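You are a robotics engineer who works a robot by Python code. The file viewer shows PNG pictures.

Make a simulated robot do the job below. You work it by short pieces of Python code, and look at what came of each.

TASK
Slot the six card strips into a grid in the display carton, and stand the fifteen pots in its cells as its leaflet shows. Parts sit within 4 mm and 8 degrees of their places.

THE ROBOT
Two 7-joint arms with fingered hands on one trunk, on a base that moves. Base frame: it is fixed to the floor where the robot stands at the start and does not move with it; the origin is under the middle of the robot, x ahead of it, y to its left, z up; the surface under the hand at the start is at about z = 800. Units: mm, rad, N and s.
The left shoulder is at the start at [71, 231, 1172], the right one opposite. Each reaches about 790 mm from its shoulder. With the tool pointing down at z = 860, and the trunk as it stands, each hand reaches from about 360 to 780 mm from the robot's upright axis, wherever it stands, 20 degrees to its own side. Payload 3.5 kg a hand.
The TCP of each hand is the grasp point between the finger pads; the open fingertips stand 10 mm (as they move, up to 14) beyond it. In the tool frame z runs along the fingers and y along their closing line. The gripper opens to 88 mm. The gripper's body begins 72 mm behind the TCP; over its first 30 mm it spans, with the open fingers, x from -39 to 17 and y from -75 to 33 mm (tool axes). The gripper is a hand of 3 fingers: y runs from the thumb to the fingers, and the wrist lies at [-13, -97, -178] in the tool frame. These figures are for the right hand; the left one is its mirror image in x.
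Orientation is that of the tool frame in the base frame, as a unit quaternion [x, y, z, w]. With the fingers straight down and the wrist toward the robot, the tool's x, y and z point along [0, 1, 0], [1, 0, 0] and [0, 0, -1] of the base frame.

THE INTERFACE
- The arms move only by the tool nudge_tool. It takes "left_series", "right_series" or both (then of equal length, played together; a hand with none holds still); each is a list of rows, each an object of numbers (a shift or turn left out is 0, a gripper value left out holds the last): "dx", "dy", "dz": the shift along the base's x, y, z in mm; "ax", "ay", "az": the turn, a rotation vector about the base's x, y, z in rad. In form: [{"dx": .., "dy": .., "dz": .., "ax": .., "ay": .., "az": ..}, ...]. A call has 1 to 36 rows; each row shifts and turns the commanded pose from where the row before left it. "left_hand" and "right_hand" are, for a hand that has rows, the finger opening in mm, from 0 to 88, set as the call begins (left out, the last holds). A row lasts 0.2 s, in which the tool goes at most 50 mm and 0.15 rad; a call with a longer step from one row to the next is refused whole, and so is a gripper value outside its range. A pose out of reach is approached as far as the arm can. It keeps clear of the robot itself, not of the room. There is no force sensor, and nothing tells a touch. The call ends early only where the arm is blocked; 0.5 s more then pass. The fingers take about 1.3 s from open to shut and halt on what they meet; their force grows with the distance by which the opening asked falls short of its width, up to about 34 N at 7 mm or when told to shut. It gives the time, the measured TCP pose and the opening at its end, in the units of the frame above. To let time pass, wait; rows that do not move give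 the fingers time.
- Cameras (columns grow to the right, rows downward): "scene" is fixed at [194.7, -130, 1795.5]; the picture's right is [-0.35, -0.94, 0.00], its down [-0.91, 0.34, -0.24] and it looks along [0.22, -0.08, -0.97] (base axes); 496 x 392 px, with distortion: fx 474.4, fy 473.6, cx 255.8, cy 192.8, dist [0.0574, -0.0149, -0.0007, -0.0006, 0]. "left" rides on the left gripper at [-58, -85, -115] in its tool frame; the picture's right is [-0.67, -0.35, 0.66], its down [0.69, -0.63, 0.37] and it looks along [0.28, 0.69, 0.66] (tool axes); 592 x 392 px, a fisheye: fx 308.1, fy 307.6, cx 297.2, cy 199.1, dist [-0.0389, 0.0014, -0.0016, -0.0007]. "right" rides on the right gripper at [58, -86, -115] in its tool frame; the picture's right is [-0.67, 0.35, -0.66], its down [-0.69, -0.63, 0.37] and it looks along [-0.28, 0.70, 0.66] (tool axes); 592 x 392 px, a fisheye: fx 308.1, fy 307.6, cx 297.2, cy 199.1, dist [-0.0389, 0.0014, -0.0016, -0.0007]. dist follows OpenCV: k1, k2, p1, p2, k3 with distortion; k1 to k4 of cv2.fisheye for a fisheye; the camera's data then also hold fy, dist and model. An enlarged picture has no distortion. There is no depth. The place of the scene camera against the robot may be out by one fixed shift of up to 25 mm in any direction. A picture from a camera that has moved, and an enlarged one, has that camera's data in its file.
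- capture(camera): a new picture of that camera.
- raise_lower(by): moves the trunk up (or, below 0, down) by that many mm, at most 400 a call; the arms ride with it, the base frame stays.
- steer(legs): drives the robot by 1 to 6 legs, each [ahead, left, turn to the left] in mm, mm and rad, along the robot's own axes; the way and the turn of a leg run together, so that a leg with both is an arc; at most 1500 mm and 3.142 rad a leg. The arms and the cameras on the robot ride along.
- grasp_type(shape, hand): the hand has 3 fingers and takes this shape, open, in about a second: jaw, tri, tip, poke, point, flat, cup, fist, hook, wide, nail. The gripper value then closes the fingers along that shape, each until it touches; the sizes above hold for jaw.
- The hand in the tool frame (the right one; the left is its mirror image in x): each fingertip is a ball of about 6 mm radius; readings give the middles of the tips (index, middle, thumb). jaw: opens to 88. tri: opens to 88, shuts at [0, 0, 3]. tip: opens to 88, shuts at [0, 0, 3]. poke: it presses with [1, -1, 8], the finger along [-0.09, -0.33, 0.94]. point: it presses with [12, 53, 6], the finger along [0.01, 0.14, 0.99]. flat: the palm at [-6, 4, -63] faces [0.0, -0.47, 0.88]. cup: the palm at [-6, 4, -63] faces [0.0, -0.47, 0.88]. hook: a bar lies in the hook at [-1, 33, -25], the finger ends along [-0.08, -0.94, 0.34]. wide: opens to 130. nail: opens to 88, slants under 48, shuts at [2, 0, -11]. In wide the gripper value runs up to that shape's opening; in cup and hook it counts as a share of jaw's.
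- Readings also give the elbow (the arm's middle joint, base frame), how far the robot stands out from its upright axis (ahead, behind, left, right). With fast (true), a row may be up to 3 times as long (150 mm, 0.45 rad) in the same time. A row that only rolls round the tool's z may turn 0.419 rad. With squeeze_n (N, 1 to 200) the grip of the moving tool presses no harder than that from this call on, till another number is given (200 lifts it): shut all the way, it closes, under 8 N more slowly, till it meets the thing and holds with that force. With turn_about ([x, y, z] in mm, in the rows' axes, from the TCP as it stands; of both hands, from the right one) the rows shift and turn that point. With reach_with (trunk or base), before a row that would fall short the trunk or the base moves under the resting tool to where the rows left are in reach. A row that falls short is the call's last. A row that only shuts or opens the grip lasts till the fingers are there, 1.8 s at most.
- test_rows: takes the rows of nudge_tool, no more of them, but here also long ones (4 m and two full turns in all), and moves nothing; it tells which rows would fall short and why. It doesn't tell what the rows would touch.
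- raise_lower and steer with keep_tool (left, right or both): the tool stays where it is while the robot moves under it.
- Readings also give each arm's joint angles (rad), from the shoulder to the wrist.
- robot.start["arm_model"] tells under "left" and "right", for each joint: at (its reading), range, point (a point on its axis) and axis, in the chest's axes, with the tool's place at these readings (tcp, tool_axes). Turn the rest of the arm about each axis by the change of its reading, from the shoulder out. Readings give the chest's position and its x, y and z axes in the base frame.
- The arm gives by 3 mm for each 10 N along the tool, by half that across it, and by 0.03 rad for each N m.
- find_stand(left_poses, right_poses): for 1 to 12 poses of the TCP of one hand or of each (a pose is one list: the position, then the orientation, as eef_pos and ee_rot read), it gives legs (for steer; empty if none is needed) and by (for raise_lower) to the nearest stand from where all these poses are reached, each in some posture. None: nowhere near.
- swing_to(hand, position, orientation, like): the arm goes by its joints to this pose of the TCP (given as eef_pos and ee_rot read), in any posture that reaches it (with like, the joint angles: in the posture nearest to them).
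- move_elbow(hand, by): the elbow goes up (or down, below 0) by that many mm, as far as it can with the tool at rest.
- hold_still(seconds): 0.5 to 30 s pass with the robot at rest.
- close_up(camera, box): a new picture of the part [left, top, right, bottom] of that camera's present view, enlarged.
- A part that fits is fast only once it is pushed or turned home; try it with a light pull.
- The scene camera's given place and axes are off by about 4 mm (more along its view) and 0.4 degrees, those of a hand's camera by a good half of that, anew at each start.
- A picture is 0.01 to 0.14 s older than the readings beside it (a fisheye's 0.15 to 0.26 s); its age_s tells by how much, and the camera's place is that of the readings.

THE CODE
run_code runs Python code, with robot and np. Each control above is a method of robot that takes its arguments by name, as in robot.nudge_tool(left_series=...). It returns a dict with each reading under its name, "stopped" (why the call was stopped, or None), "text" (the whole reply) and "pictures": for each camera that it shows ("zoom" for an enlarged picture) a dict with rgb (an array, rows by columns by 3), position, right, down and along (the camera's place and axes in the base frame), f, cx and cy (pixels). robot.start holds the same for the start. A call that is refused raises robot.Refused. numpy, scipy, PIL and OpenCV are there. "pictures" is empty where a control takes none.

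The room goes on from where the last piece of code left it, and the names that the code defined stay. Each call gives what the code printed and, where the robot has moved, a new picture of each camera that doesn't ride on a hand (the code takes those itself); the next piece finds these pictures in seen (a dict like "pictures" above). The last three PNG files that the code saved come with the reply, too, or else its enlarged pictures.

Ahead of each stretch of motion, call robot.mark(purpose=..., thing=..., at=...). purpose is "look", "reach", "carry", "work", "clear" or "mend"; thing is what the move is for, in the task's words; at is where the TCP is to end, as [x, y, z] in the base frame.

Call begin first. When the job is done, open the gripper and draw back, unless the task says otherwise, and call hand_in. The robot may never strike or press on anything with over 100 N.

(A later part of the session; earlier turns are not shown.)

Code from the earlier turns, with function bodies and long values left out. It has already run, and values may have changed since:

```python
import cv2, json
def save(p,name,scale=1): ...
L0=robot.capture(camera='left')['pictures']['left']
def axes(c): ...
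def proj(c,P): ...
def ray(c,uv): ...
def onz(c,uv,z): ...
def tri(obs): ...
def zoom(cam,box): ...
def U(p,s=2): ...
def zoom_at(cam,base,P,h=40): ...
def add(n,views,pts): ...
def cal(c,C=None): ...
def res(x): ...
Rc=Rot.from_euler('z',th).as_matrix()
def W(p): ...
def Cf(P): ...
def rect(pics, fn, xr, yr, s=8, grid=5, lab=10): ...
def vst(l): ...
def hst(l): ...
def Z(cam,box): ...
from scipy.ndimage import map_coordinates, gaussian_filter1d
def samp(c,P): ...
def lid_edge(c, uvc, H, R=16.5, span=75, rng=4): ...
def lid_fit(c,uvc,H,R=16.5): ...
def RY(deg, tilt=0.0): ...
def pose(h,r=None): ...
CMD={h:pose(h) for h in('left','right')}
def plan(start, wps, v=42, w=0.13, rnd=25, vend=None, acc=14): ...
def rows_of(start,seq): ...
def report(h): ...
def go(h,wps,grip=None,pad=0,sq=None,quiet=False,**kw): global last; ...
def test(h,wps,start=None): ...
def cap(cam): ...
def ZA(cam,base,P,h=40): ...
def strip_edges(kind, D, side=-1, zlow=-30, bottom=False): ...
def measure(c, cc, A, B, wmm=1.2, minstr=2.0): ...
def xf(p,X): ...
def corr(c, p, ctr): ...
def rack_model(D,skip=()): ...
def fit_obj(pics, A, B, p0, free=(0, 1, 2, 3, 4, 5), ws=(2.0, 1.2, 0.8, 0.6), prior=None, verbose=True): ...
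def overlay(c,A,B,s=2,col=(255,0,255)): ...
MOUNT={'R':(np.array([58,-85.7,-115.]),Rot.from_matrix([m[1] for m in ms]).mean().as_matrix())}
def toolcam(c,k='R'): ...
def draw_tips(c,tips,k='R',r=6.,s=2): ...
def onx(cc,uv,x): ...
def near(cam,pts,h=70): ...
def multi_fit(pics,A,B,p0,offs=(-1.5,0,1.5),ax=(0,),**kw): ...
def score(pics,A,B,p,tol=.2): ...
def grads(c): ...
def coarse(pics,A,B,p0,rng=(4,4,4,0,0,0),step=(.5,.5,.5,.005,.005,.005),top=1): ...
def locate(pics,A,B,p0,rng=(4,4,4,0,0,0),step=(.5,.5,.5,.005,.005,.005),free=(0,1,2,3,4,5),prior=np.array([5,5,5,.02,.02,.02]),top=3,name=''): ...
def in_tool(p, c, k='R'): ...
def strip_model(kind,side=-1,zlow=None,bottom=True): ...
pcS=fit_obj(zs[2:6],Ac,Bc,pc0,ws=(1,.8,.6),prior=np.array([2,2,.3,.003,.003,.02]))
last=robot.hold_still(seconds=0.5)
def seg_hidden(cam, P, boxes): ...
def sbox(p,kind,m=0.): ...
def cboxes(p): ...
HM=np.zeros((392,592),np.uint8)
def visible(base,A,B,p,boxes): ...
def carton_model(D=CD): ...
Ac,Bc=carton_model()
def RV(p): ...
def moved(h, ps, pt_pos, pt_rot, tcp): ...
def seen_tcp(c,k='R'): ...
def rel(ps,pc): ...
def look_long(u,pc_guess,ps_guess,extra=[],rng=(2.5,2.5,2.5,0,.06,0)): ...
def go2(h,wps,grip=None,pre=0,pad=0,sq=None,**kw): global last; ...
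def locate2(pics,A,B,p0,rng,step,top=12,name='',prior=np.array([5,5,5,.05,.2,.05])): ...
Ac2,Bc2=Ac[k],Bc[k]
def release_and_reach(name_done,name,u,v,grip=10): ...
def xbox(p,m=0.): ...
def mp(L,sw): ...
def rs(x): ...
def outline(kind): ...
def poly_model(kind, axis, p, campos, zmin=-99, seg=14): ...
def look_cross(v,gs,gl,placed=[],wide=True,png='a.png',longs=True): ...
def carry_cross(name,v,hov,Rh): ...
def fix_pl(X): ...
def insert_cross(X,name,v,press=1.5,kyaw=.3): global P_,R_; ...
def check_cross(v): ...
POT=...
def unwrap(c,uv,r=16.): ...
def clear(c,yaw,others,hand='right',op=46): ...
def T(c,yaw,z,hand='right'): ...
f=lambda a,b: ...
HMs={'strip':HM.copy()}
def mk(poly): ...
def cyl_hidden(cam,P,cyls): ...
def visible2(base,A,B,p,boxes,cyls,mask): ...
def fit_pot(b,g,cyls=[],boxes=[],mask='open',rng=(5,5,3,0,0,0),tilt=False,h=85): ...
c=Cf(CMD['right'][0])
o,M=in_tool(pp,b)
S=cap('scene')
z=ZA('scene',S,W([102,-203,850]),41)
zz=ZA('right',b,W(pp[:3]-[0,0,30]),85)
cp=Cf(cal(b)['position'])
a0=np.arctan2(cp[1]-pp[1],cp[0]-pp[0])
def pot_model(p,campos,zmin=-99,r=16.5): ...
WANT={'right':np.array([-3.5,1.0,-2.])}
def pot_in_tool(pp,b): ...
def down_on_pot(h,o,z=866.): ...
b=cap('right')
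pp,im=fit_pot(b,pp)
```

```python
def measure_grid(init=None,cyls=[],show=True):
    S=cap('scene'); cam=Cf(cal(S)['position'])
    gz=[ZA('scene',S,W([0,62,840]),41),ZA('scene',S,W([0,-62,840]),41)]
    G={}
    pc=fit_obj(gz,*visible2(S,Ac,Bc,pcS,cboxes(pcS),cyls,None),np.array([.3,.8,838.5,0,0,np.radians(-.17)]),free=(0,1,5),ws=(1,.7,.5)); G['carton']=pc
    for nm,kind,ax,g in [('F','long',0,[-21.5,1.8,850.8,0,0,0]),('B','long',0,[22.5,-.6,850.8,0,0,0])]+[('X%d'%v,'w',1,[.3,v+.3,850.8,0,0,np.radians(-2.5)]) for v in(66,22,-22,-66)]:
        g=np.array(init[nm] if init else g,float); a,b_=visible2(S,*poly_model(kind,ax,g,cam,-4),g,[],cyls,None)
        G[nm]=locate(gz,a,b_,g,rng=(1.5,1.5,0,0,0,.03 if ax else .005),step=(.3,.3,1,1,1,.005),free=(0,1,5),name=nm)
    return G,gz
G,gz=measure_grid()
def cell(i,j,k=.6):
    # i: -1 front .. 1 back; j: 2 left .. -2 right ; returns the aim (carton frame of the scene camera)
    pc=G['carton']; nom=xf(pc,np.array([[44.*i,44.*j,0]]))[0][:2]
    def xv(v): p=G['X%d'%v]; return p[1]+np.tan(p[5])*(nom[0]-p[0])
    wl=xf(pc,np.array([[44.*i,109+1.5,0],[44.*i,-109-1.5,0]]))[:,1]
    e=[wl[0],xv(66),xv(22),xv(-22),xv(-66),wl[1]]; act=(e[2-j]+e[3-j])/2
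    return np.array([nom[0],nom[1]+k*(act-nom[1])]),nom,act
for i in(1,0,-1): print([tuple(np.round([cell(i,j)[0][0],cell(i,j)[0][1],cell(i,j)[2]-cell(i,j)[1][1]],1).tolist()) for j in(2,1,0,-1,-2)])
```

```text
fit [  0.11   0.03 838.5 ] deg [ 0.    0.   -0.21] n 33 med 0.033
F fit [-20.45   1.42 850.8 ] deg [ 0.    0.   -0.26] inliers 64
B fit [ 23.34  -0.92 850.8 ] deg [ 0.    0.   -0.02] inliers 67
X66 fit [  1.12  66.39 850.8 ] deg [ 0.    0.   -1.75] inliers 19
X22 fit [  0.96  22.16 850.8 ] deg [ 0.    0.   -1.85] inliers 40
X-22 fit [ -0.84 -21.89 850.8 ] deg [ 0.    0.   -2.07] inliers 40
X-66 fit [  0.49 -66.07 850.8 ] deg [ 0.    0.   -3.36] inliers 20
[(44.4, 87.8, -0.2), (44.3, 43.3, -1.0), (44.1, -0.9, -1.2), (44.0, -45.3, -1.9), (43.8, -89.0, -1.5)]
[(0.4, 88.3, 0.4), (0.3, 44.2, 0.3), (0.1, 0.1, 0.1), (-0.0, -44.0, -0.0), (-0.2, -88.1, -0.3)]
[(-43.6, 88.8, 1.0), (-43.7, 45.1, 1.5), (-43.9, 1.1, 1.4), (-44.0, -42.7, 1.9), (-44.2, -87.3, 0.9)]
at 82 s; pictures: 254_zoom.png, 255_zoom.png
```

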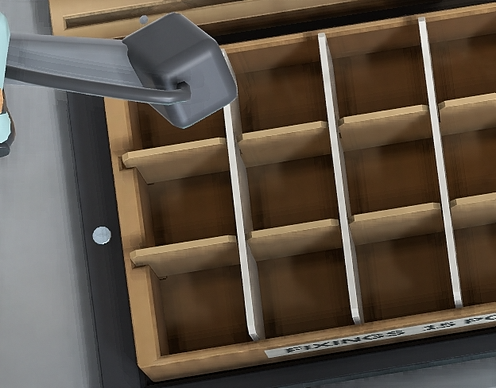

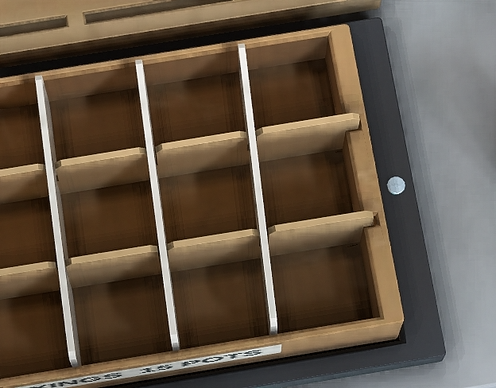

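```python
HMs['held']=mk([(556,440),(598,372),(665,322),(770,283),(850,288),(1020,400),(1184,330),(1184,784),(900,784),(905,690),(828,560),(692,648),(570,660),(484,612),(490,555),(605,545),(616,520),(636,495),(585,500),(585,465)])
PLACED={}
def pots_near(skip=None):
    return [(p[0],p[1],872.) for k,p in POT.items() if k!=skip]+[(p[0],p[1],878.5) for p in PLACED.values()]
def seg_d(p,a,b):
    p,a,b=map(lambda x:np.array(x[:2],float),(p,a,b)); t=np.clip((p-a)@(b-a)/((b-a)@(b-a)+1e-9),0,1); return np.linalg.norm(a+t*(b-a)-p)
def carry_wps(h,k,ij,yaw,zh=923):
    c0=Cf(CMD[h][0]); R0_=CMD[h][1]; aim=cell(*ij)[0]; t=Cf(T(aim,yaw,zh,h))+np.r_[PLOFF[h],0]
    hi=any(seg_d(p,POT[k],aim)<(50 if p[2]<875 else 43) for p in pots_near(k)) or any(np.hypot(*(np.array(p)-aim))<70 for p in PLACED.values())
    z=960 if hi else 938
    return [(W([c0[0],c0[1],885]),R0_,18),(W([c0[0],c0[1],z]),R0_,34),(W([t[0],t[1],z]),RY(yaw),42),(W(t),RY(yaw),20)],t
PLOFF={'right':np.zeros(2),'left':np.zeros(2)}
def grid_model(b,aim,cyls,mask):
    cam=Cf(cal(b)['position']); A=[];B=[]; o=np.array([aim[0],aim[1],850.8])
    bx={n:(sbox(G[n],'long') if n in'FB' else xbox(G[n])) for n in G if n!='carton'}
    for n in bx:
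        a,b_=visible2(b,*poly_model('long' if n in'FB' else 'w',0 if n in'FB' else 1,G[n],cam,-5,seg=11),G[n],[v for m,v in bx.items() if m!=n],[(u,v,z) for u,v,z in cyls],mask)
        A.append(xf(G[n],a));B.append(xf(G[n],b_))
    a,b_=visible2(b,Ac2,Bc2,G['carton'],list(bx.values())+cboxes(G['carton']),cyls,mask); A.append(xf(G['carton'],a));B.append(xf(G['carton'],b_))
    return np.vstack(A)-o,np.vstack(B)-o,o
def look_place(h,k,ij,ztop=926.):
    b=cap(h); aim=cell(*ij)[0]; cc=cal(b); kk=b['cam']
    Rt=axes(cc).T@MOUNT[kk][1]; g=Cf(cc['position']+Rt@(WANT[h]-MOUNT[kk][0]))
    others=pots_near(k)
    pp,im=fit_pot(b,np.r_[g,0,0,0],cyls=others,mask='held',rng=(3,3,2.25,.075,.075,0),tilt=True)
    foot=xf(pp,np.array([[0,0,-72.]]))[0]
    A,B,o=grid_model(b,aim,others+[(pp[0],pp[1],pp[2])],'held')
    ey=(CMD[h][1].apply([0,1,0])@Rc); ex=(CMD[h][1].apply([1,0,0])@Rc)*(1 if h=='right' else -1)
    zz=[ZA(h,b,W(o+d),70) for d in(0*ex,ex*55+ey*10,-ex*35-ey*25,ey*75+ex*30,ex*15-ey*50)]
    pg=locate(zz,A,B,np.r_[o+GOFF[h],0,0,0],rng=(4,4,3,0,0,0),prior=np.array([6,6,6,.006,.006,.006]),top=5,name=' grid')
    print(' foot - aim',foot-pg[:3],'grid off',pg[:3]-o,'n',len(A),'in tool',pot_in_tool(pp,b))
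    save(hst([im,overlay(zz[1],W(xf(pg,A)),W(xf(pg,B)),s=1.3)]),'a.png')
    return dict(b=b,pp=pp,pg=pg,foot=foot,aim=aim,o=o)
GOFF={'right':np.array([-1.5,0,0.]),'left':np.zeros(3)}
def shut_and_carry(h,k,ij,yaw,name):
    go2(h,[],grip=0,pad=1,sq=12)
    wps,t=carry_wps(h,k,ij,yaw)
    robot.mark(purpose='carry',thing=name,at=list(W([t[0],t[1],872])))
    go2(h,wps,rnd=16,pad=3,w=.14)
    print(last[h+'_joint angles'],last[h+'_fingertips'])
    return look_place(h,k,ij)
Q=shut_and_carry('right','r1',(-1,-2),45,'first red pot into the front right cell')
```

```text
1 rows right at [ 102.37 -201.31  867.7 ] off [0.98 1.48 1.7 ] rot off deg [0.25 0.04 0.2 ] gap 25.1 t 83.5
12 rows right at [-48.47 -86.   922.  ] off [ 0.51  0.5  -1.  ] rot off deg [0.25 0.04 0.2 ] gap 24.5 t 86.1
[0.595, 1.518, -0.604, 2.464, 1.339, -1.082, 0.934] [[5.4, 18.2, 2.6], [-9.3, 17.0, 2.7], [-0.2, -20.6, 2.9]]
pot fit [-43.94 -85.06 922.31] deg [-1.15  1.1   0.  ] inliers 31
 pot [-44.09 -85.1  922.53] [-1.14  1.06] inl 31 / 38
 grid fit [-43.85 -86.28 849.64] deg [ 0.04 -0.12  0.05] inliers 156
 foot - aim [-1.57 -0.25  0.92] grid off [ 0.35  0.98 -1.16] n 162 in tool (array([-3.53,  2.53, -1.02]), array([-0.01, -0.03,  1.  ]))
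at 86 s; pictures: scene, a.png
```

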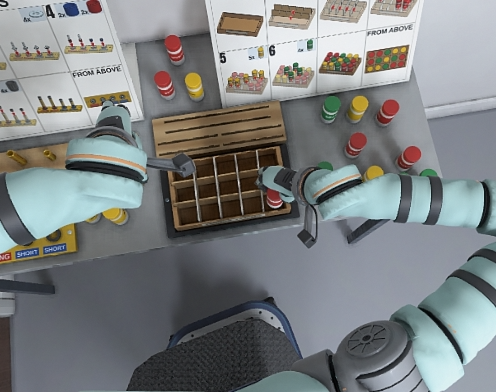

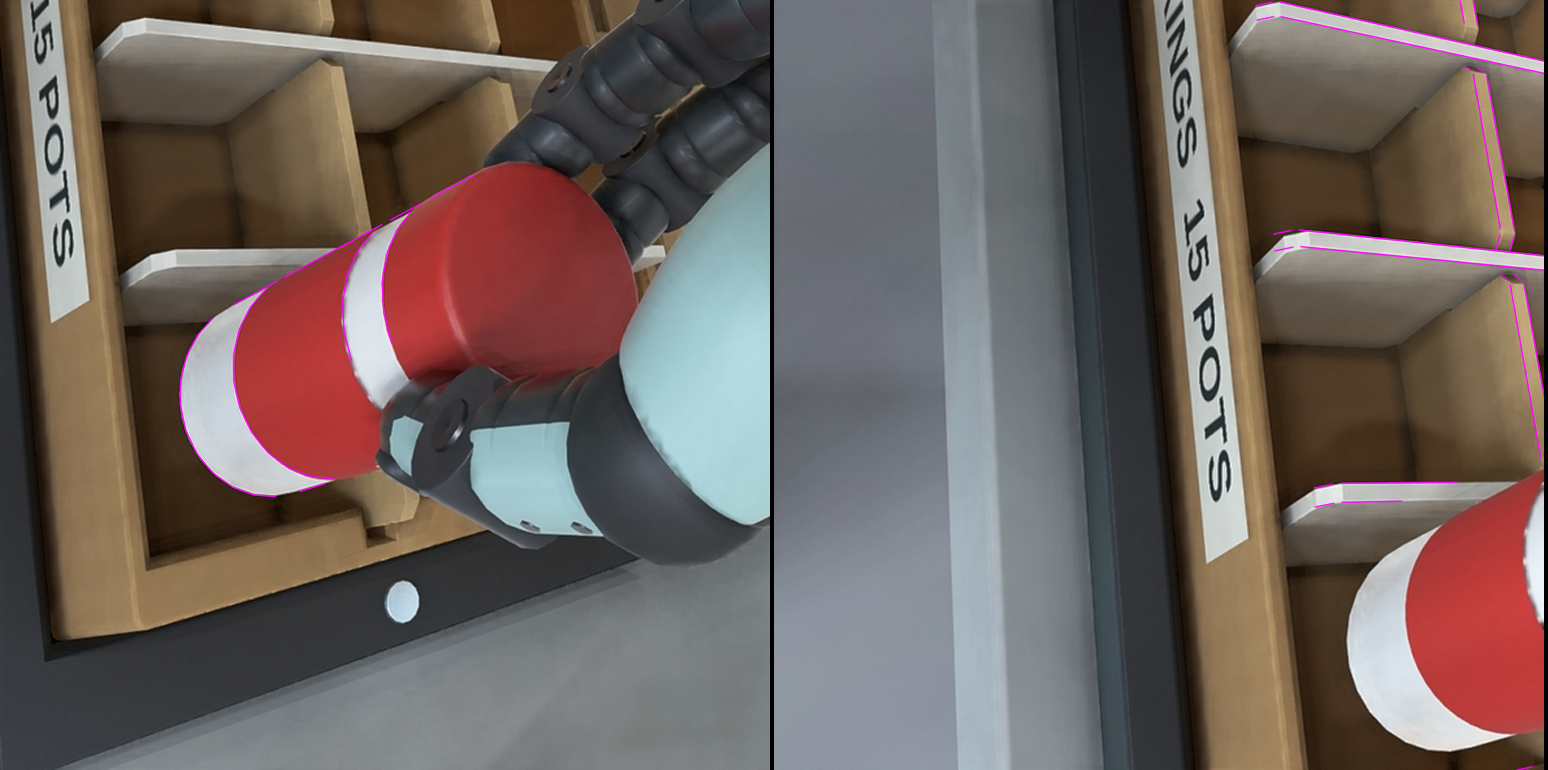

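```python
def set_down(h,k,Q,ij,name,op=44,press=.5):
    d=Q['foot']-Q['pg'][:3]; P=CMD[h][0]-Rc@np.r_[d[:2],0]; Rn=CMD[h][1]; z1=P[2]-d[2]-44-press
    first=max(d[2]-1.,1.5)
    go2(h,[(P-[0,0,first],Rn,6),(np.r_[P[:2],z1+6],Rn,16),(np.r_[P[:2],z1],Rn,5)],rnd=1.5,pad=1,acc=8)
    robot.mark(purpose='clear',thing=name,at=list(CMD[h][0]+[0,0,35]))
    go2(h,[],grip=op,pad=1)
    PLACED[k]=Q['aim']; POT.pop(k)
def reach_wps(h,k,yaw):
    c=Cf(CMD[h][0]); Rn=CMD[h][1]
    return [(W([c[0],c[1],892]),Rn,16),(W([c[0],c[1],915]),Rn,30),(T(POT[k],yaw,915,h)+Rc@np.r_[PKOFF[h],0],RY(yaw),42),(T(POT[k],yaw,892,h)+Rc@np.r_[PKOFF[h],0],RY(yaw),16)]
PKOFF={'right':np.array([2.,1.]),'left':np.zeros(2)}
def look_pick(h,k):
    b=cap(h); pp,im=fit_pot(b,[*POT[k],870,0,0,0],cyls=pots_near(k),rng=(7,7,3,0,0,0)); save(im,'a.png')
    o,ax=pot_in_tool(pp,b); print('in tool',o,'shift from the plan',pp[:2]-POT[k],last[h+'_joint angles']); return o,pp
def reach_pot(h,k,yaw,name,op=46):
    robot.mark(purpose='reach',thing=name,at=list(T(POT[k],yaw,866,h)))
    go2(h,reach_wps(h,k,yaw),grip=op if abs(op-last[h+'_finger_gap'])>4 else None,rnd=13,pad=3,acc=12,w=.14)
    return look_pick(h,k)
def check_placed(show=True):
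    S=cap('scene'); gz=[ZA('scene',S,W([0,62,860]),41),ZA('scene',S,W([0,-62,860]),41)]; cam=Cf(cal(S)['position'])
    for k,aim in PLACED.items():
        best=None
        for z in gz:
            r=lid_fit(z,aim,877.3)
            if r and (best is None or r[1]-20*r[2]>best[1]-20*best[2]): best=r
        print(' ',k,None if best is None else (best[0]-aim,best[1],round(float(best[2]),2)))
    if show: save(rect(gz,lambda a,b:(b,a,877.3),(130,-130),(80,-80),4,0),'b.png')
print(test('right',[(T(cell(-1,-1)[0],45,960),RY(45)),(T(cell(-1,0)[0],45,960),RY(45)),(T(cell(0,-2)[0],45,960),RY(45)),(T(POT['r4'],65,866),RY(65)),(T(POT['r2'],30,866),RY(30))]))
set_down('right','r1',Q,(-1,-2),'first red pot',op=45)
o,pp=reach_pot('right','r3',45,'second red pot')
check_placed()
```

```text
every row is in reach
right fingertips at the last pose, as now bent (base frame): [[490.0, -508.0, 864.0], [494.0, -524.0, 864.0], [455.0, -527.0, 863.0]]
6 rows right at [-46.45 -85.91 879.1 ] off [0.96 0.34 1.52] rot off deg [0.29 0.15 0.2 ] gap 24.5 t 87.4
1 rows right at [-46.43 -86.01 879.5 ] off [0.98 0.24 1.92] rot off deg [0.25 0.04 0.2 ] gap 43.9 t 88.8
13 rows right at [  42.8  -274.51  892.3 ] off [1.07 0.63 0.3 ] rot off deg [0.18 0.19 0.1 ] gap 45.2 t 91.5
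pot fit [  44.63 -275.18  869.19] deg [-0.04  0.09  0.  ] inliers 48
 pot [  44.54 -275.21  869.37] [-0.02  0.07] inl 48 / 56
in tool [-2.62  1.08 23.48] shift from the plan [0.04 1.69] [0.304, 1.782, -0.564, 1.854, 2.217, -0.616, -0.438]
  r1 (array([-0.64, -0.82]), 31, 1.32)
at 92 s; pictures: scene, a.png, b.png
```

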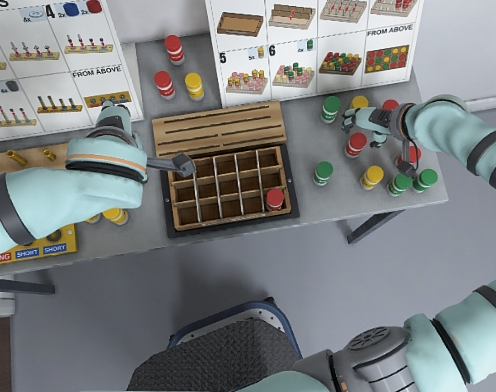

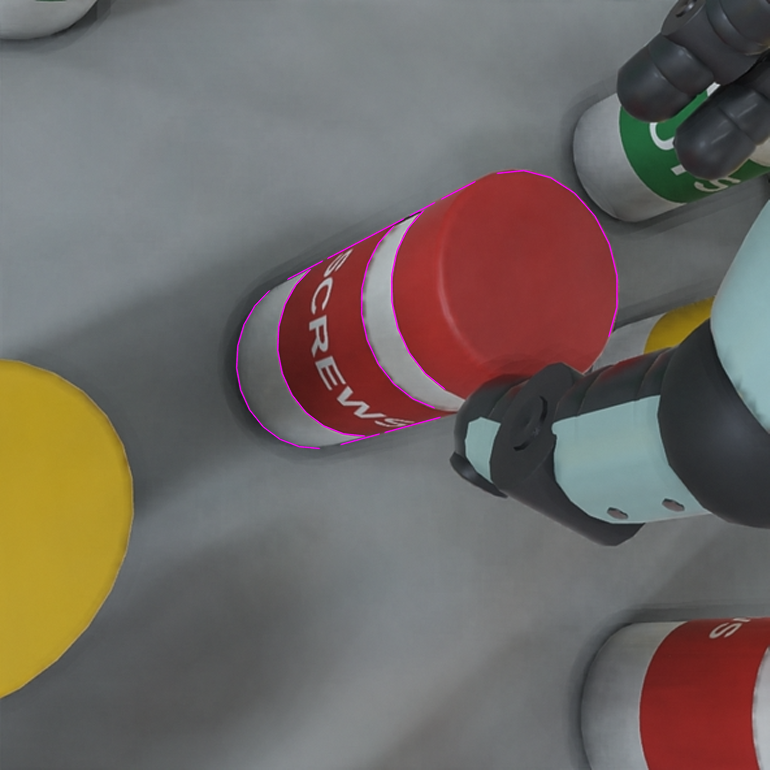

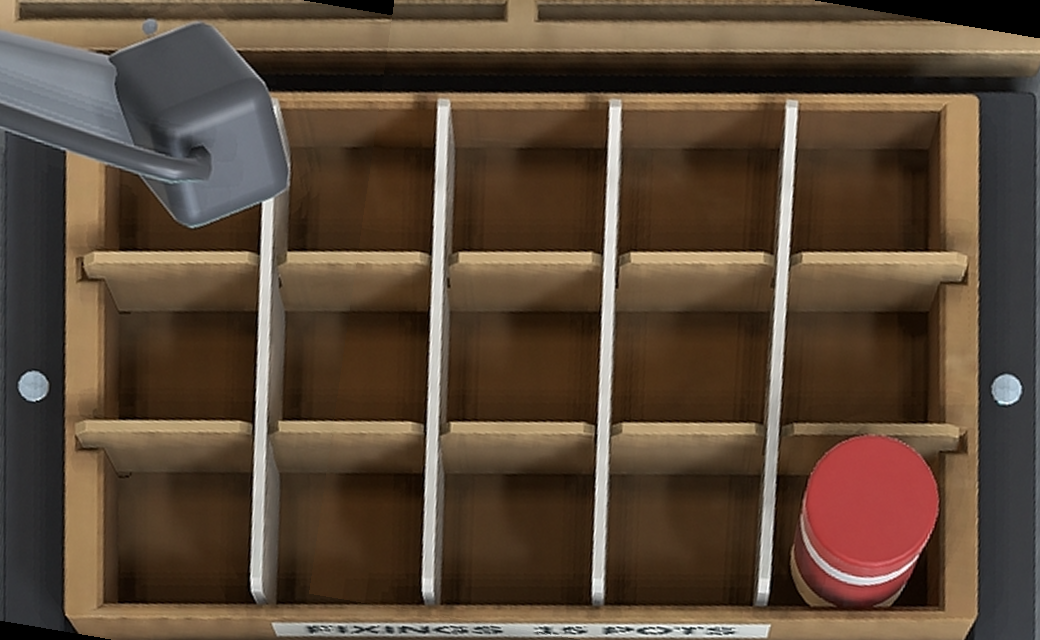

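```python
def lid_edge(c,uvc,H,R=16.5,span=80,rng=4):
    cam=Cf(cal(c)['position']); a0=np.arctan2(uvc[1]-cam[1],uvc[0]-cam[0])
    out=[]; rr=np.arange(R-rng-1,R+rng,0.1); ref=samp(c,W([[uvc[0],uvc[1],H]]))[0][0]
    for a in a0+np.radians(np.arange(-span,span+1,5)):
        P=np.c_[uvc[0]+rr*np.cos(a),uvc[1]+rr*np.sin(a),np.full(len(rr),H)]
        v,ok=samp(c,W(P))
        if not ok.all() or np.linalg.norm(v[0]-ref)>45: continue
        g=np.linalg.norm(gaussian_filter1d(v,2,axis=0,order=1),axis=1); j=np.nonzero(np.linalg.norm(v-v[0],axis=1)>35)[0]
        if len(j)==0 or j[0]<4 or j[0]>len(rr)-8: continue
        i=j[0]-3+g[j[0]-3:j[0]+6].argmax(); out.append(proj(cal(c),W(P[i]))[0])
    return np.array(out)
def down_on_pot(h,o,z=None):
    d=CMD[h][1].apply(np.r_[(o-WANT[h])[:2],0]); P=CMD[h][0]+d; Rn=CMD[h][1]; z=P[2]-(o[2]+2.8) if z is None else z
    z=float(np.clip(z,864,867.5)); print('shift',d@Rc,'z',z)
    go2(h,[(np.r_[P[:2],884],Rn,9),(np.r_[P[:2],z],Rn,11)],rnd=2,pad=1,acc=9)
def carry_wps(h,k,ij,yaw,zh=926):
    c0=Cf(CMD[h][0]); R0_=CMD[h][1]; aim=cell(*ij)[0]; t=Cf(T(aim,yaw,zh,h))+np.r_[PLOFF[h],0]
    hi=any(seg_d(p,POT[k],aim)<50 for p in pots_near(k))
    z=962 if hi else 942
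    return [(W([c0[0],c0[1],885]),R0_,18),(W([c0[0],c0[1],z]),R0_,34),(W([t[0],t[1],z]),RY(yaw),42),(W(t),RY(yaw),20)],t
PLOFF['right']=np.array([1.,0.]); GOFF['right']=np.array([0,.5,-.5])
down_on_pot('right',o)
Q=shut_and_carry('right','r3',(-1,-1),45,'second red pot into the front row')
```

```text
shift [-0.57  0.68  0.  ] z 865.7248961175643
4 rows right at [  41.39 -274.08  865.  ] off [ 0.23  0.39 -0.72] rot off deg [0.29 0.15 0.2 ] gap 45.2 t 92.5
1 rows right at [  41.19 -274.11  864.9 ] off [ 0.03  0.35 -0.82] rot off deg [0.18 0.19 0.2 ] gap 27.1 t 93.9
15 rows right at [-47.05 -42.51 927.7 ] off [ 0.77 -0.6   1.7 ] rot off deg [0.14 0.08 0.2 ] gap 26.8 t 97.0
[0.742, 1.316, -0.672, 2.457, 1.351, -1.332, 1.096] [[4.9, 17.1, 2.6], [-9.2, 18.1, 3.2], [-0.2, -21.1, 2.2]]
pot fit [-42.73 -44.79 929.72] deg [0.53 1.18 0.  ] inliers 33
 pot [-42.99 -44.84 930.11] [0.51 1.11] inl 30 / 38
 grid fit [-45.11 -43.08 849.88] deg [ 0.11 -0.03  0.09] inliers 191
 foot - aim [ 0.72 -1.11  8.24] grid off [-1.06 -0.42 -0.92] n 141 in tool (array([-5.67,  1.61, -2.6 ]), array([ 0.02, -0.01,  1.  ]))
at 97 s; pictures: scene, a.png
```

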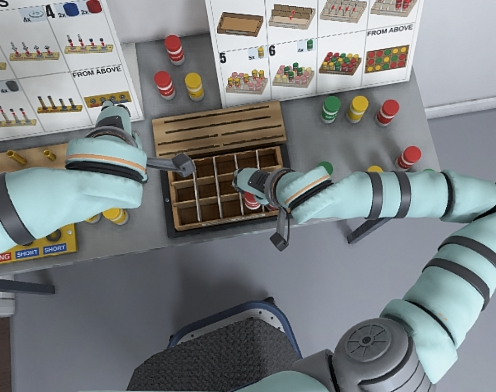

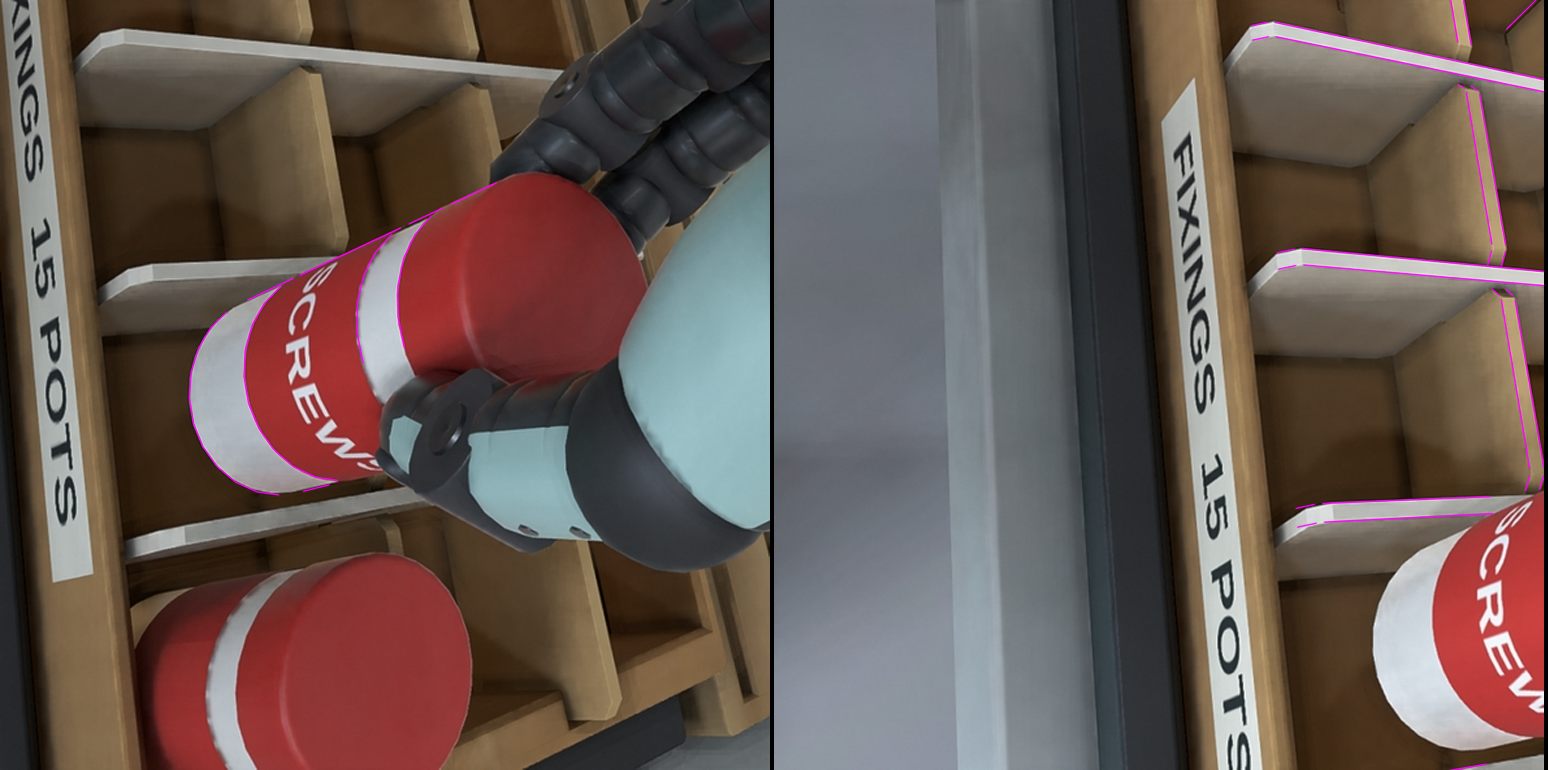

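```python
set_down('right','r3',Q,(-1,-1),'second red pot',op=45)
o,pp=reach_pot('right','r2',35,'third red pot')
check_placed()
```

```text
7 rows right at [-48.64 -40.17 875.8 ] off [-0.1   0.62  2.54] rot off deg [0.18 0.19 0.2 ] gap 26.4 t 98.5
1 rows right at [-48.56 -40.05 876.3 ] off [-0.02  0.74  3.04] rot off deg [0.14 0.08 0.2 ] gap 44.3 t 99.9
16 rows right at [ 101.95 -355.4   891.5 ] off [ 0.14  0.75 -0.5 ] rot off deg [-0.15 -0.06  0.23] gap 44.3 t 103.2
pot fit [ 104.93 -356.65  869.2 ] deg [-0.03  0.09  0.  ] inliers 47
 pot [ 105.   -356.64  869.11] [-0.04  0.13] inl 47 / 56
in tool [-2.83  2.27 23.29] shift from the plan [0.7  1.46] [0.314, 1.6, -0.412, 1.485, 2.224, -0.876, -0.398]
  r1 (array([-0.97, -0.87]), 33, 0.16)
  r3 (array([-0.07, -0.21]), 33, 0.17)
at 103 s; pictures: scene, a.png, b.png
```

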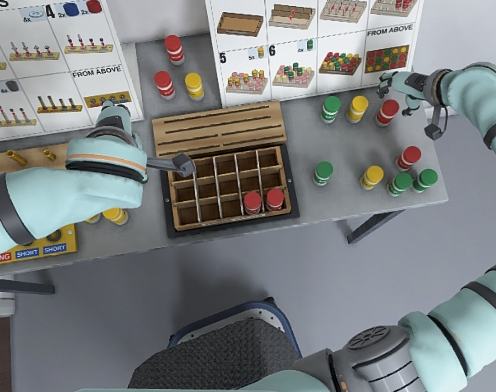

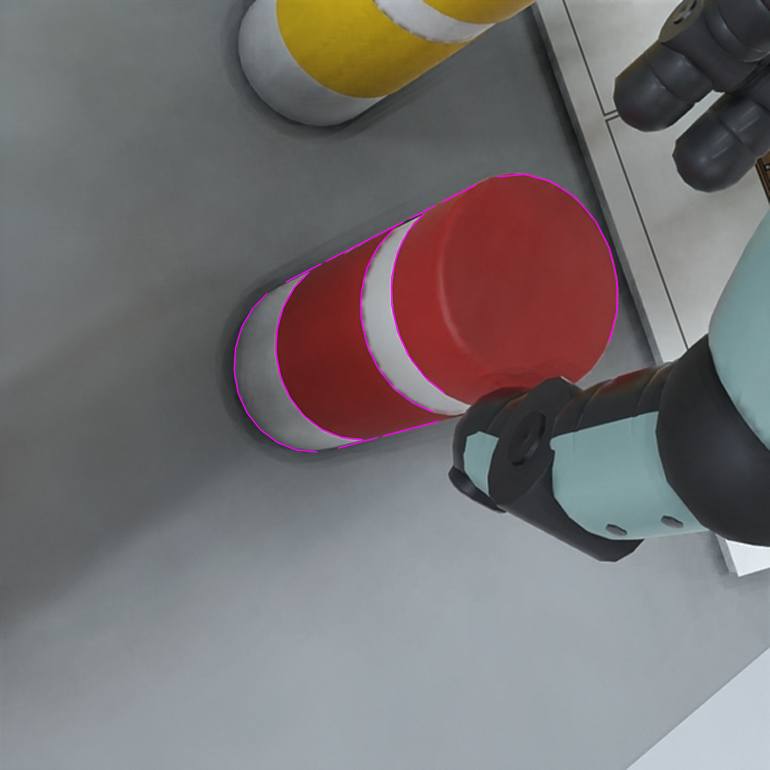

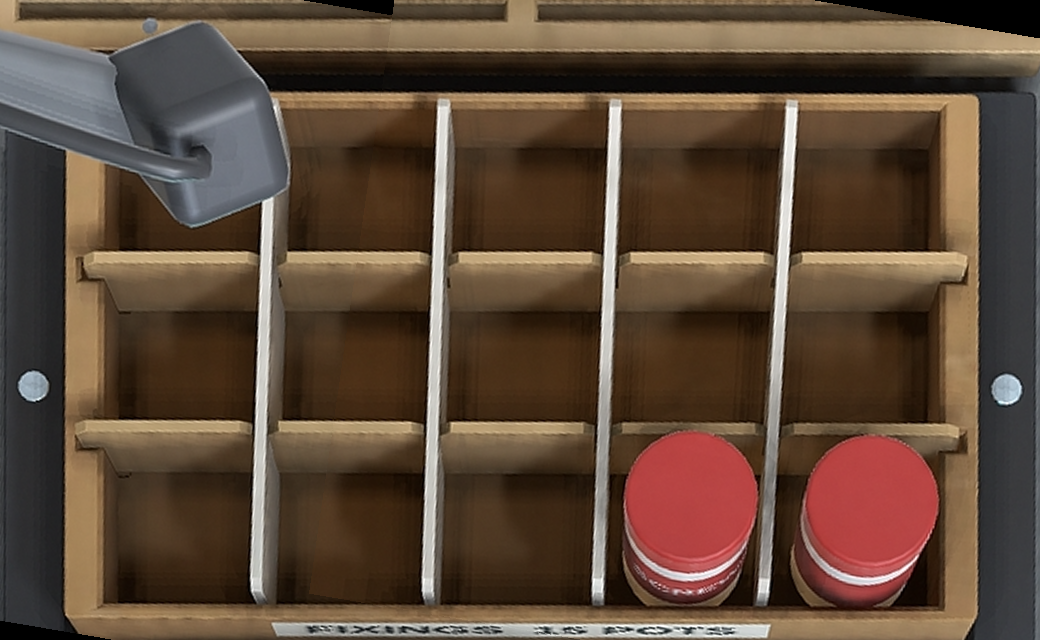

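```python
down_on_pot('right',o)
Q=shut_and_carry('right','r2',(0,-2),45,'third red pot into the middle row, right cell')
```

```text
shift [ 0.65  1.28 -0.  ] z 865.9088941212478
4 rows right at [ 102.07 -355.48  866.  ] off [-0.4  -0.61  0.09] rot off deg [-0.11  0.04  0.23] gap 44.3 t 104.2
1 rows right at [ 102.07 -355.48  866.1 ] off [-0.4  -0.61  0.19] rot off deg [-0.21  0.09  0.23] gap 26.0 t 105.5
16 rows right at [ -4.82 -86.67 926.8 ] off [-0.84  0.71  0.8 ] rot off deg [ 0.55 -0.17  0.35] gap 26.1 t 108.8
[0.646, 1.438, -0.572, 2.309, 1.461, -1.127, 0.794] [[4.6, 17.5, 2.7], [-8.8, 18.1, 3.9], [-0.6, -20.7, 1.3]]
pot fit [ -0.79 -87.55 929.39] deg [-0.09  0.67  0.  ] inliers 28
 pot [ -0.61 -87.55 929.16] [-0.06  0.74] inl 29 / 35
 grid fit [ -0.86 -88.14 850.31] deg [0.   0.07 0.07] inliers 187
 foot - aim [-0.68  0.52  6.85] grid off [-0.66 -0.   -0.49] n 178 in tool (array([-4.21,  2.73, -1.63]), array([ 0.  , -0.02,  1.  ]))
at 109 s; pictures: scene, a.png
```

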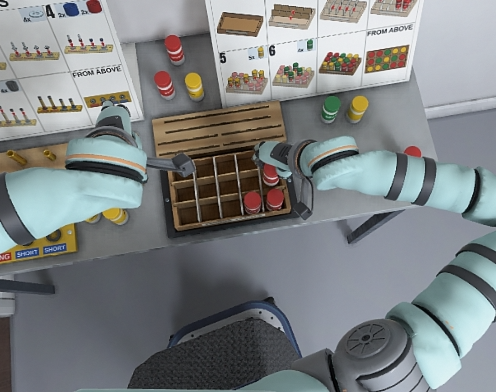

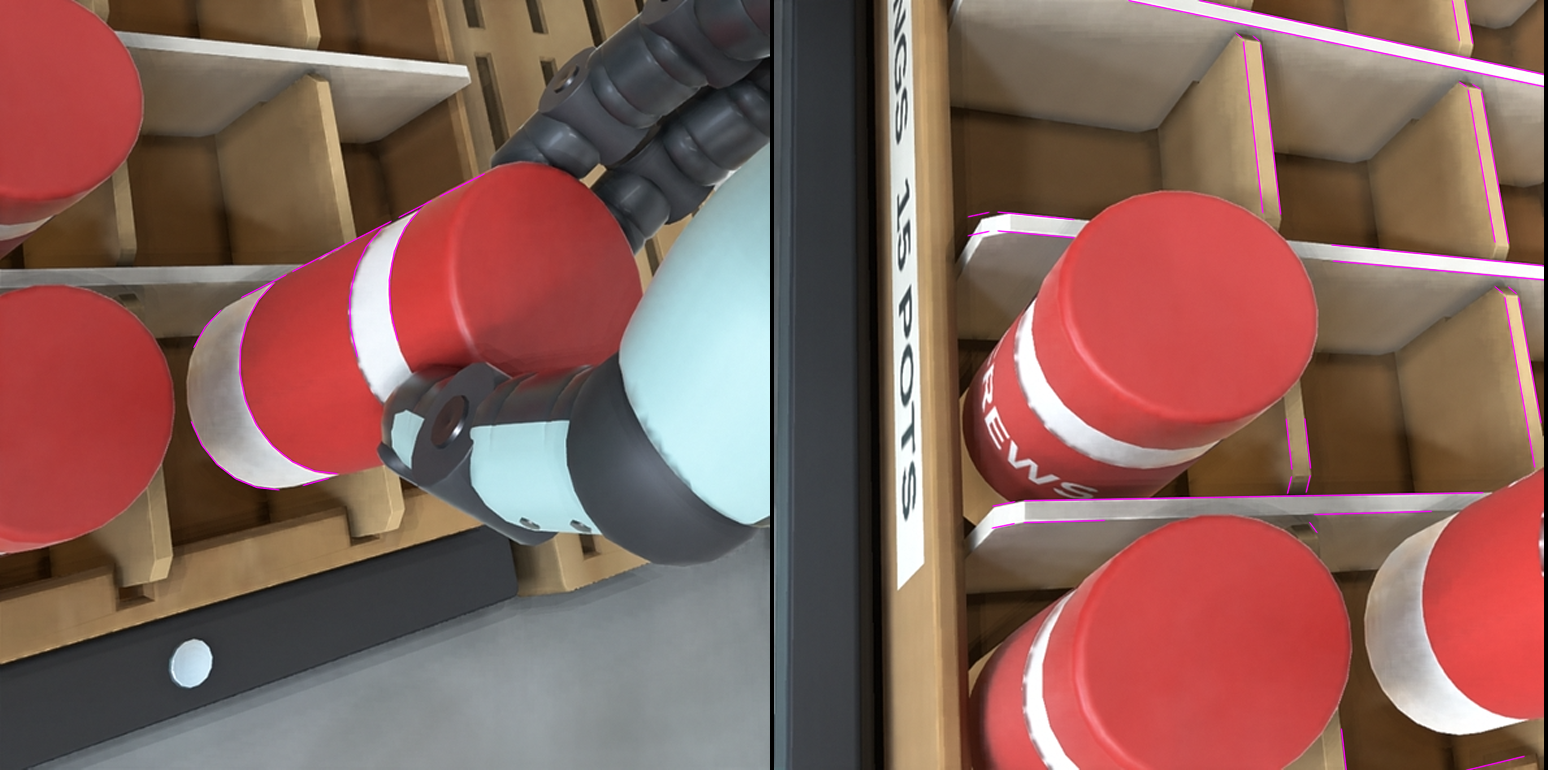

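```python
for y in (-10,-25): print('L r6',y,test('left',[(T(POT['r6'],y,915,'left'),RY(y)),(T(POT['r6'],y,865,'left'),RY(y))]))
print('L r5',test('left',[(T(POT['r5'],-35,915,'left'),RY(-35)),(T(POT['r5'],-35,865,'left'),RY(-35)),(T(POT['y3'],-35,865,'left'),RY(-35)),(T((0,0),-45,960,'left'),RY(-45)),(T((0,88),-70,960,'left'),RY(-70)),(T((-44,88),-70,960,'left'),RY(-70)),(T((-44,44),-45,960,'left'),RY(-45)),(T(POT['y4'],-45,865,'left'),RY(-45)),(T(POT['y5'],-45,960,'left'),RY(-45))]))
for y in (0,15): print('R r6',y,test('right',[(T(POT['r6'],y,915),RY(y)),(T(POT['r6'],y,865),RY(y))]))
oth=[p for k,p in POT.items() if k not in('r4','r2')]
print([(y,round(clear(POT['r4'],y,oth,op=45),1)) for y in range(-20,80,5)])
```

```text
L r6 -10 left hand would fall short: row 1, 2 (row 1: the arm is stretched; short by 140.0 mm and 0.122 rad; no clear posture reaches the last pose from here; it does with the base 71.0 mm ahead and -71.0 to the left and the trunk moved by -150.0; with reach_with the robot looks for a place from which the rows are in reach)
left fingertips at the last pose, as now bent (base frame): [[821.0, -170.0, 864.0], [827.0, -157.0, 863.0], [731.0, -130.0, 865.0]]
L r6 -25 left hand would fall short: row 1, 2 (row 1: the arm is stretched; short by 138.0 mm and 0.209 rad; no clear posture reaches the last pose from here; it does with the base 200.0 mm ahead and 0.0 to the left; with reach_with the robot looks for a place from which the rows are in reach)
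left fingertips at the last pose, as now bent (base frame): [[813.0, -180.0, 864.0], [822.0, -170.0, 863.0], [736.0, -118.0, 865.0]]
L r5 left hand would fall short: row 1, 2, 3, 4 (row 1: the arm is stretched; short by 47.0 mm and 0.122 rad; another posture of the arm reaches the last pose; with reach_with the robot looks for a place from which the rows are in reach)
left fingertips at the last pose, as now bent (base frame): [[516.0, 91.0, 959.0], [528.0, 98.0, 958.0], [465.0, 176.0, 960.0]]
R r6 0 right hand would fall short: row 1, 2 (row 1: the arm is stretched; short by 24.0 mm and 0.052 rad; the last pose is in reach with the trunk moved by -150.0 mm; with reach_with the robot looks for a place from which the rows are in reach)
right fingertips at the last pose, as now bent (base frame): [[795.0, -144.0, 863.0], [793.0, -158.0, 863.0], [756.0, -141.0, 864.0]]
R r6 15 right hand would fall short: row 1, 2 (row 1: the arm is stretched; short by 23.0 mm and 0.035 rad; the last pose is in reach with the trunk moved by -150.0 mm; with reach_with the robot looks for a place from which the rows are in reach)
right fingertips at the last pose, as now bent (base frame): [[794.0, -139.0, 863.0], [795.0, -153.0, 863.0], [755.0, -147.0, 864.0]]
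[(-20, np.float64(4.1)), (-15, np.float64(5.2)), (-10, np.float64(6.7)), (-5, np.float64(8.1)), (0, np.float64(5.7)), (5, np.float64(3.6)), (10, np.float64(1.8)), (15, np.float64(0.4)), (20, np.float64(-0.4)), (25, np.float64(-0.7)), (30, np.float64(-0.4)), (35, np.float64(0.5)), (40, np.float64(1.9)), (45, np.float64(3.7)), (50, np.float64(5.9)), (55, np.float64(8.3)), (60, np.float64(10.8)), (65, np.float64(13.5)), (70, np.float64(16.3)), (75, np.float64(19.1))]
at 109 s; pictures: scene
```

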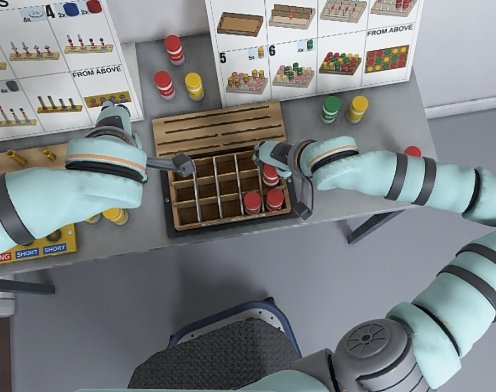

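```python
def PQ(P,R): return list(map(float,P))+list(map(float,R.as_quat()))
print('R r5,y3',test('right',[(T(POT['r5'],25,962),RY(25)),(T(POT['r5'],25,865),RY(25)),(T(POT['y3'],25,865),RY(25))]))
for extra in (0,10,25):
    P6=np.array(POT['r6'])+[extra,0]
    r=robot.find_stand(right_poses=[PQ(T(P6,5,865),RY(5)),PQ(T(P6,5,962),RY(5)),PQ(T((44,88),20,962),RY(20)),PQ(T((44,88),20,872),RY(20))]); print(extra,r['text'])
for tilt in (-6,-9,-12): print(tilt,test('right',[(T(POT['r6'],0,915),RY(0,tilt)),(T(POT['r6'],0,863),RY(0,tilt))])[:200])
```

```text
R r5,y3 every row is in reach
right fingertips at the last pose, as now bent (base frame): [[693.0, -148.0, 863.0], [697.0, -162.0, 863.0], [657.0, -162.0, 864.0]]
0 legs: [[75.0, -75.0, 0.0], [0.0, 0.0, 0.262]]
by: -100.0
10 legs: [[75.0, -75.0, 0.0], [0.0, 0.0, 0.262]]
by: -100.0
25 legs: [[75.0, -75.0, 0.0], [0.0, 0.0, 0.524]]
by: 0.0
-6 right hand would fall short: row 1, 2 (row 1: the arm is stretched; short by 9.0 mm and 0.017 rad; the last pose is in reach with the trunk moved by -150.0 mm; with reach_with the robot looks for a pl
-9 right hand would fall short: row 2 (row 2: the arm is stretched; short by 52.0 mm and 0.0 rad; the last pose is in reach with the trunk moved by -100.0 mm; with reach_with the robot looks for a place 
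-12 right hand would fall short: row 2 (row 2: the arm is stretched; short by 17.0 mm and 0.0 rad; the last pose is in reach with the trunk moved by -100.0 mm; with reach_with the robot looks for a place
at 109 s; pictures: scene
```

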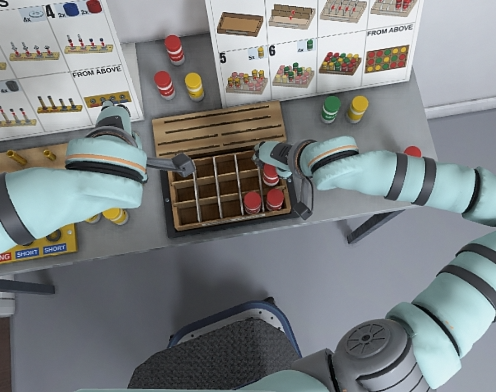

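```python
def ts(h,L,dx=70):
    return test(h,[(T(c,y,z,h)-[dx,0,0],RY(y)) for c,y,z in L]).split('\n')[0][:260]
for dx in (55,70): print(dx,'r6',ts('right',[((100,60),20,962),(POT['r6'],5,962),(POT['r6'],5,863),(POT['r6'],5,962),((44,88),45,962),((44,88),45,870)],dx))
for y in (45,70,90): print('y3',y,ts('right',[((100,60),20,962),(POT['y3'],30,865),((0,0),y,962),((0,0),y,870)]))
print('y1 y2',ts('right',[((60,-150),45,962),(POT['y1'],30,865),((44,-88),45,962),(POT['y2'],30,865),(POT['y2'],30,962),((44,-44),45,962),((44,-44),45,870)]))
for y in (45,135):
  for c in ((44,0),(0,44),(0,-44),(-44,0)): print('green',y,c,ts('right',[((60,-150),80,962),(c,y,962),(c,y,870)]), '| unshifted', ts('right',[((60,-150),80,962),(c,y,962),(c,y,870)],0))
print('left',ts('left',[(POT['y4'],-45,915),(POT['y4'],-45,865),((-44,88),-70,962),((-44,88),-70,870),(POT['y5'],-45,865),(POT['y5'],-45,962),((-44,44),-45,962),((-44,44),-45,870)]))
```

```text
55 r6 every row is in reach
70 r6 every row is in reach
y3 45 right hand would fall short: row 3 (row 3: joint 4 at its end (1 is at the shoulder); short by 7.0 mm and 0.0 rad; another posture of the arm reaches the last pose; with reach_with the robot looks for a place from which the rows are in reach)
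y3 70 every row is in reach
y3 90 every row is in reach
y1 y2 every row is in reach
green 45 (44, 0) every row is in reach | unshifted every row is in reach
green 45 (0, 44) every row is in reach | unshifted every row is in reach
green 45 (0, -44) right hand would fall short: row 2 (row 2: joint 4 at its end (1 is at the shoulder); short by 16.0 mm and 0.07 rad; another posture of the arm reaches the last pose; with reach_with the robot looks for a place from which the rows are in reach) | unshifted every row is in reach
green 45 (-44, 0) right hand would fall short: row 2, 3 (row 2: joint 4 at its end (1 is at the shoulder); short by 69.0 mm and 0.227 rad; the last pose is in reach with the trunk moved by 50.0 mm; with reach_with the robot looks for a place from which the rows are in reach) | unshifted every row is in reach
green 135 (44, 0) every row is in reach | unshifted every row is in reach
green 135 (0, 44) every row is in reach | unshifted every row is in reach
green 135 (0, -44) every row is in reach | unshifted every row is in reach
green 135 (-44, 0) every row is in reach | unshifted every row is in reach
left every row is in reach
at 109 s; pictures: scene
```

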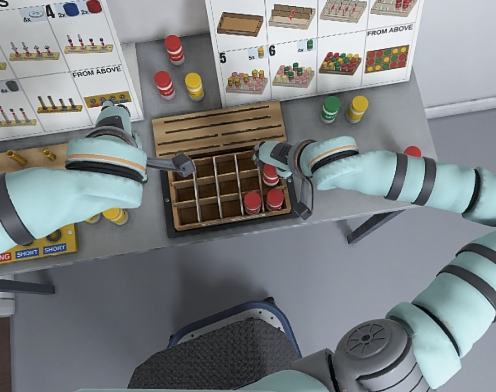

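```python
def go_both(spec,pad=0,**kw):
    global last
    seqs={h:plan(CMD[h],s_['wps'],**kw) if s_.get('wps') else [] for h,s_ in spec.items()}
    rows={h:[{'dx':0.}]*spec[h].get('pre',0)+rows_of(CMD[h],seqs[h]) for h in spec}; n=max(len(r) for r in rows.values())+pad; a={}
    for h in spec:
        a[h+'_series']=rows[h]+[{'dx':0.}]*(n-len(rows[h]))
        if spec[h].get('grip') is not None: a[h+'_hand']=spec[h]['grip']
    last=robot.nudge_tool(**a)
    if last['stopped']: print('STOPPED',last['stopped'],last['text'])
    for h in spec:
        if seqs[h]: CMD[h]=seqs[h][-1]
        print(n,'rows',end=' '); report(h)
pl_,Rl_=pose('left',robot.start)
MOUNT['L']=(np.array([-58,-85.5,-115.]),axes(L0)@Rl_.as_matrix()); print((L0['position']-pl_)@Rl_.as_matrix(),MOUNT['L'][1])
WANT['left']=np.array([2.,-.2,-4.])
set_down('right','r2',Q,(0,-2),'third red pot',op=45)
robot.mark(purpose='reach',thing='fourth red pot',at=list(T(POT['r4'],-5,866)))
LW=T(POT['y4'],-45,925,'left')-[65,0,0]
go_both({'right':dict(wps=reach_wps('right','r4',-5)),'left':dict(wps=[(LW,RY(-45))],grip=45)},pad=3,rnd=13,acc=12,w=.14)
o,pp=look_pick('right','r4'); check_placed()
```

```text
[ -58.67  -85.   -115.27] [[-0.67 -0.35  0.65]
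 [ 0.68 -0.63  0.37]
 [ 0.28  0.69  0.66]]
7 rows right at [ -2.63 -88.48 876.2 ] off [ 0.67 -0.58  1.55] rot off deg [-0.08  0.14  0.2 ] gap 26.1 t 110.5
1 rows right at [ -2.65 -88.39 876.6 ] off [ 0.65 -0.49  1.95] rot off deg [-0.08  0.14  0.2 ] gap 43.9 t 111.9
15 rows right at [  -3.22 -374.09  894.2 ] off [0.91 1.14 2.2 ] rot off deg [-0.    0.    0.14] gap 44.3 t 115.8
15 rows left at [-86.22 220.89 925.5 ] off [-1.37  2.01  0.5 ] rot off deg [-0.05  0.1   0.08] gap 44.7 t 115.8
pot fit [  -2.31 -378.26  870.16] deg [-0.    0.01  0.  ] inliers 44
 pot [  -2.28 -378.26  870.13] [-0.01  0.03] inl 44 / 49
in tool [-3.46  1.35 24.25] shift from the plan [ 0.72 -0.86] [0.333, 2.128, -0.949, 2.089, 0.731, -0.332, 1.618]
  r1 (array([-0.87, -0.83]), 33, 0.14)
  r3 (array([-0.  , -0.23]), 33, 0.16)
  r2 (array([-1.33, -2.39]), 33, 0.18)
at 116 s; pictures: scene, a.png, b.png
```

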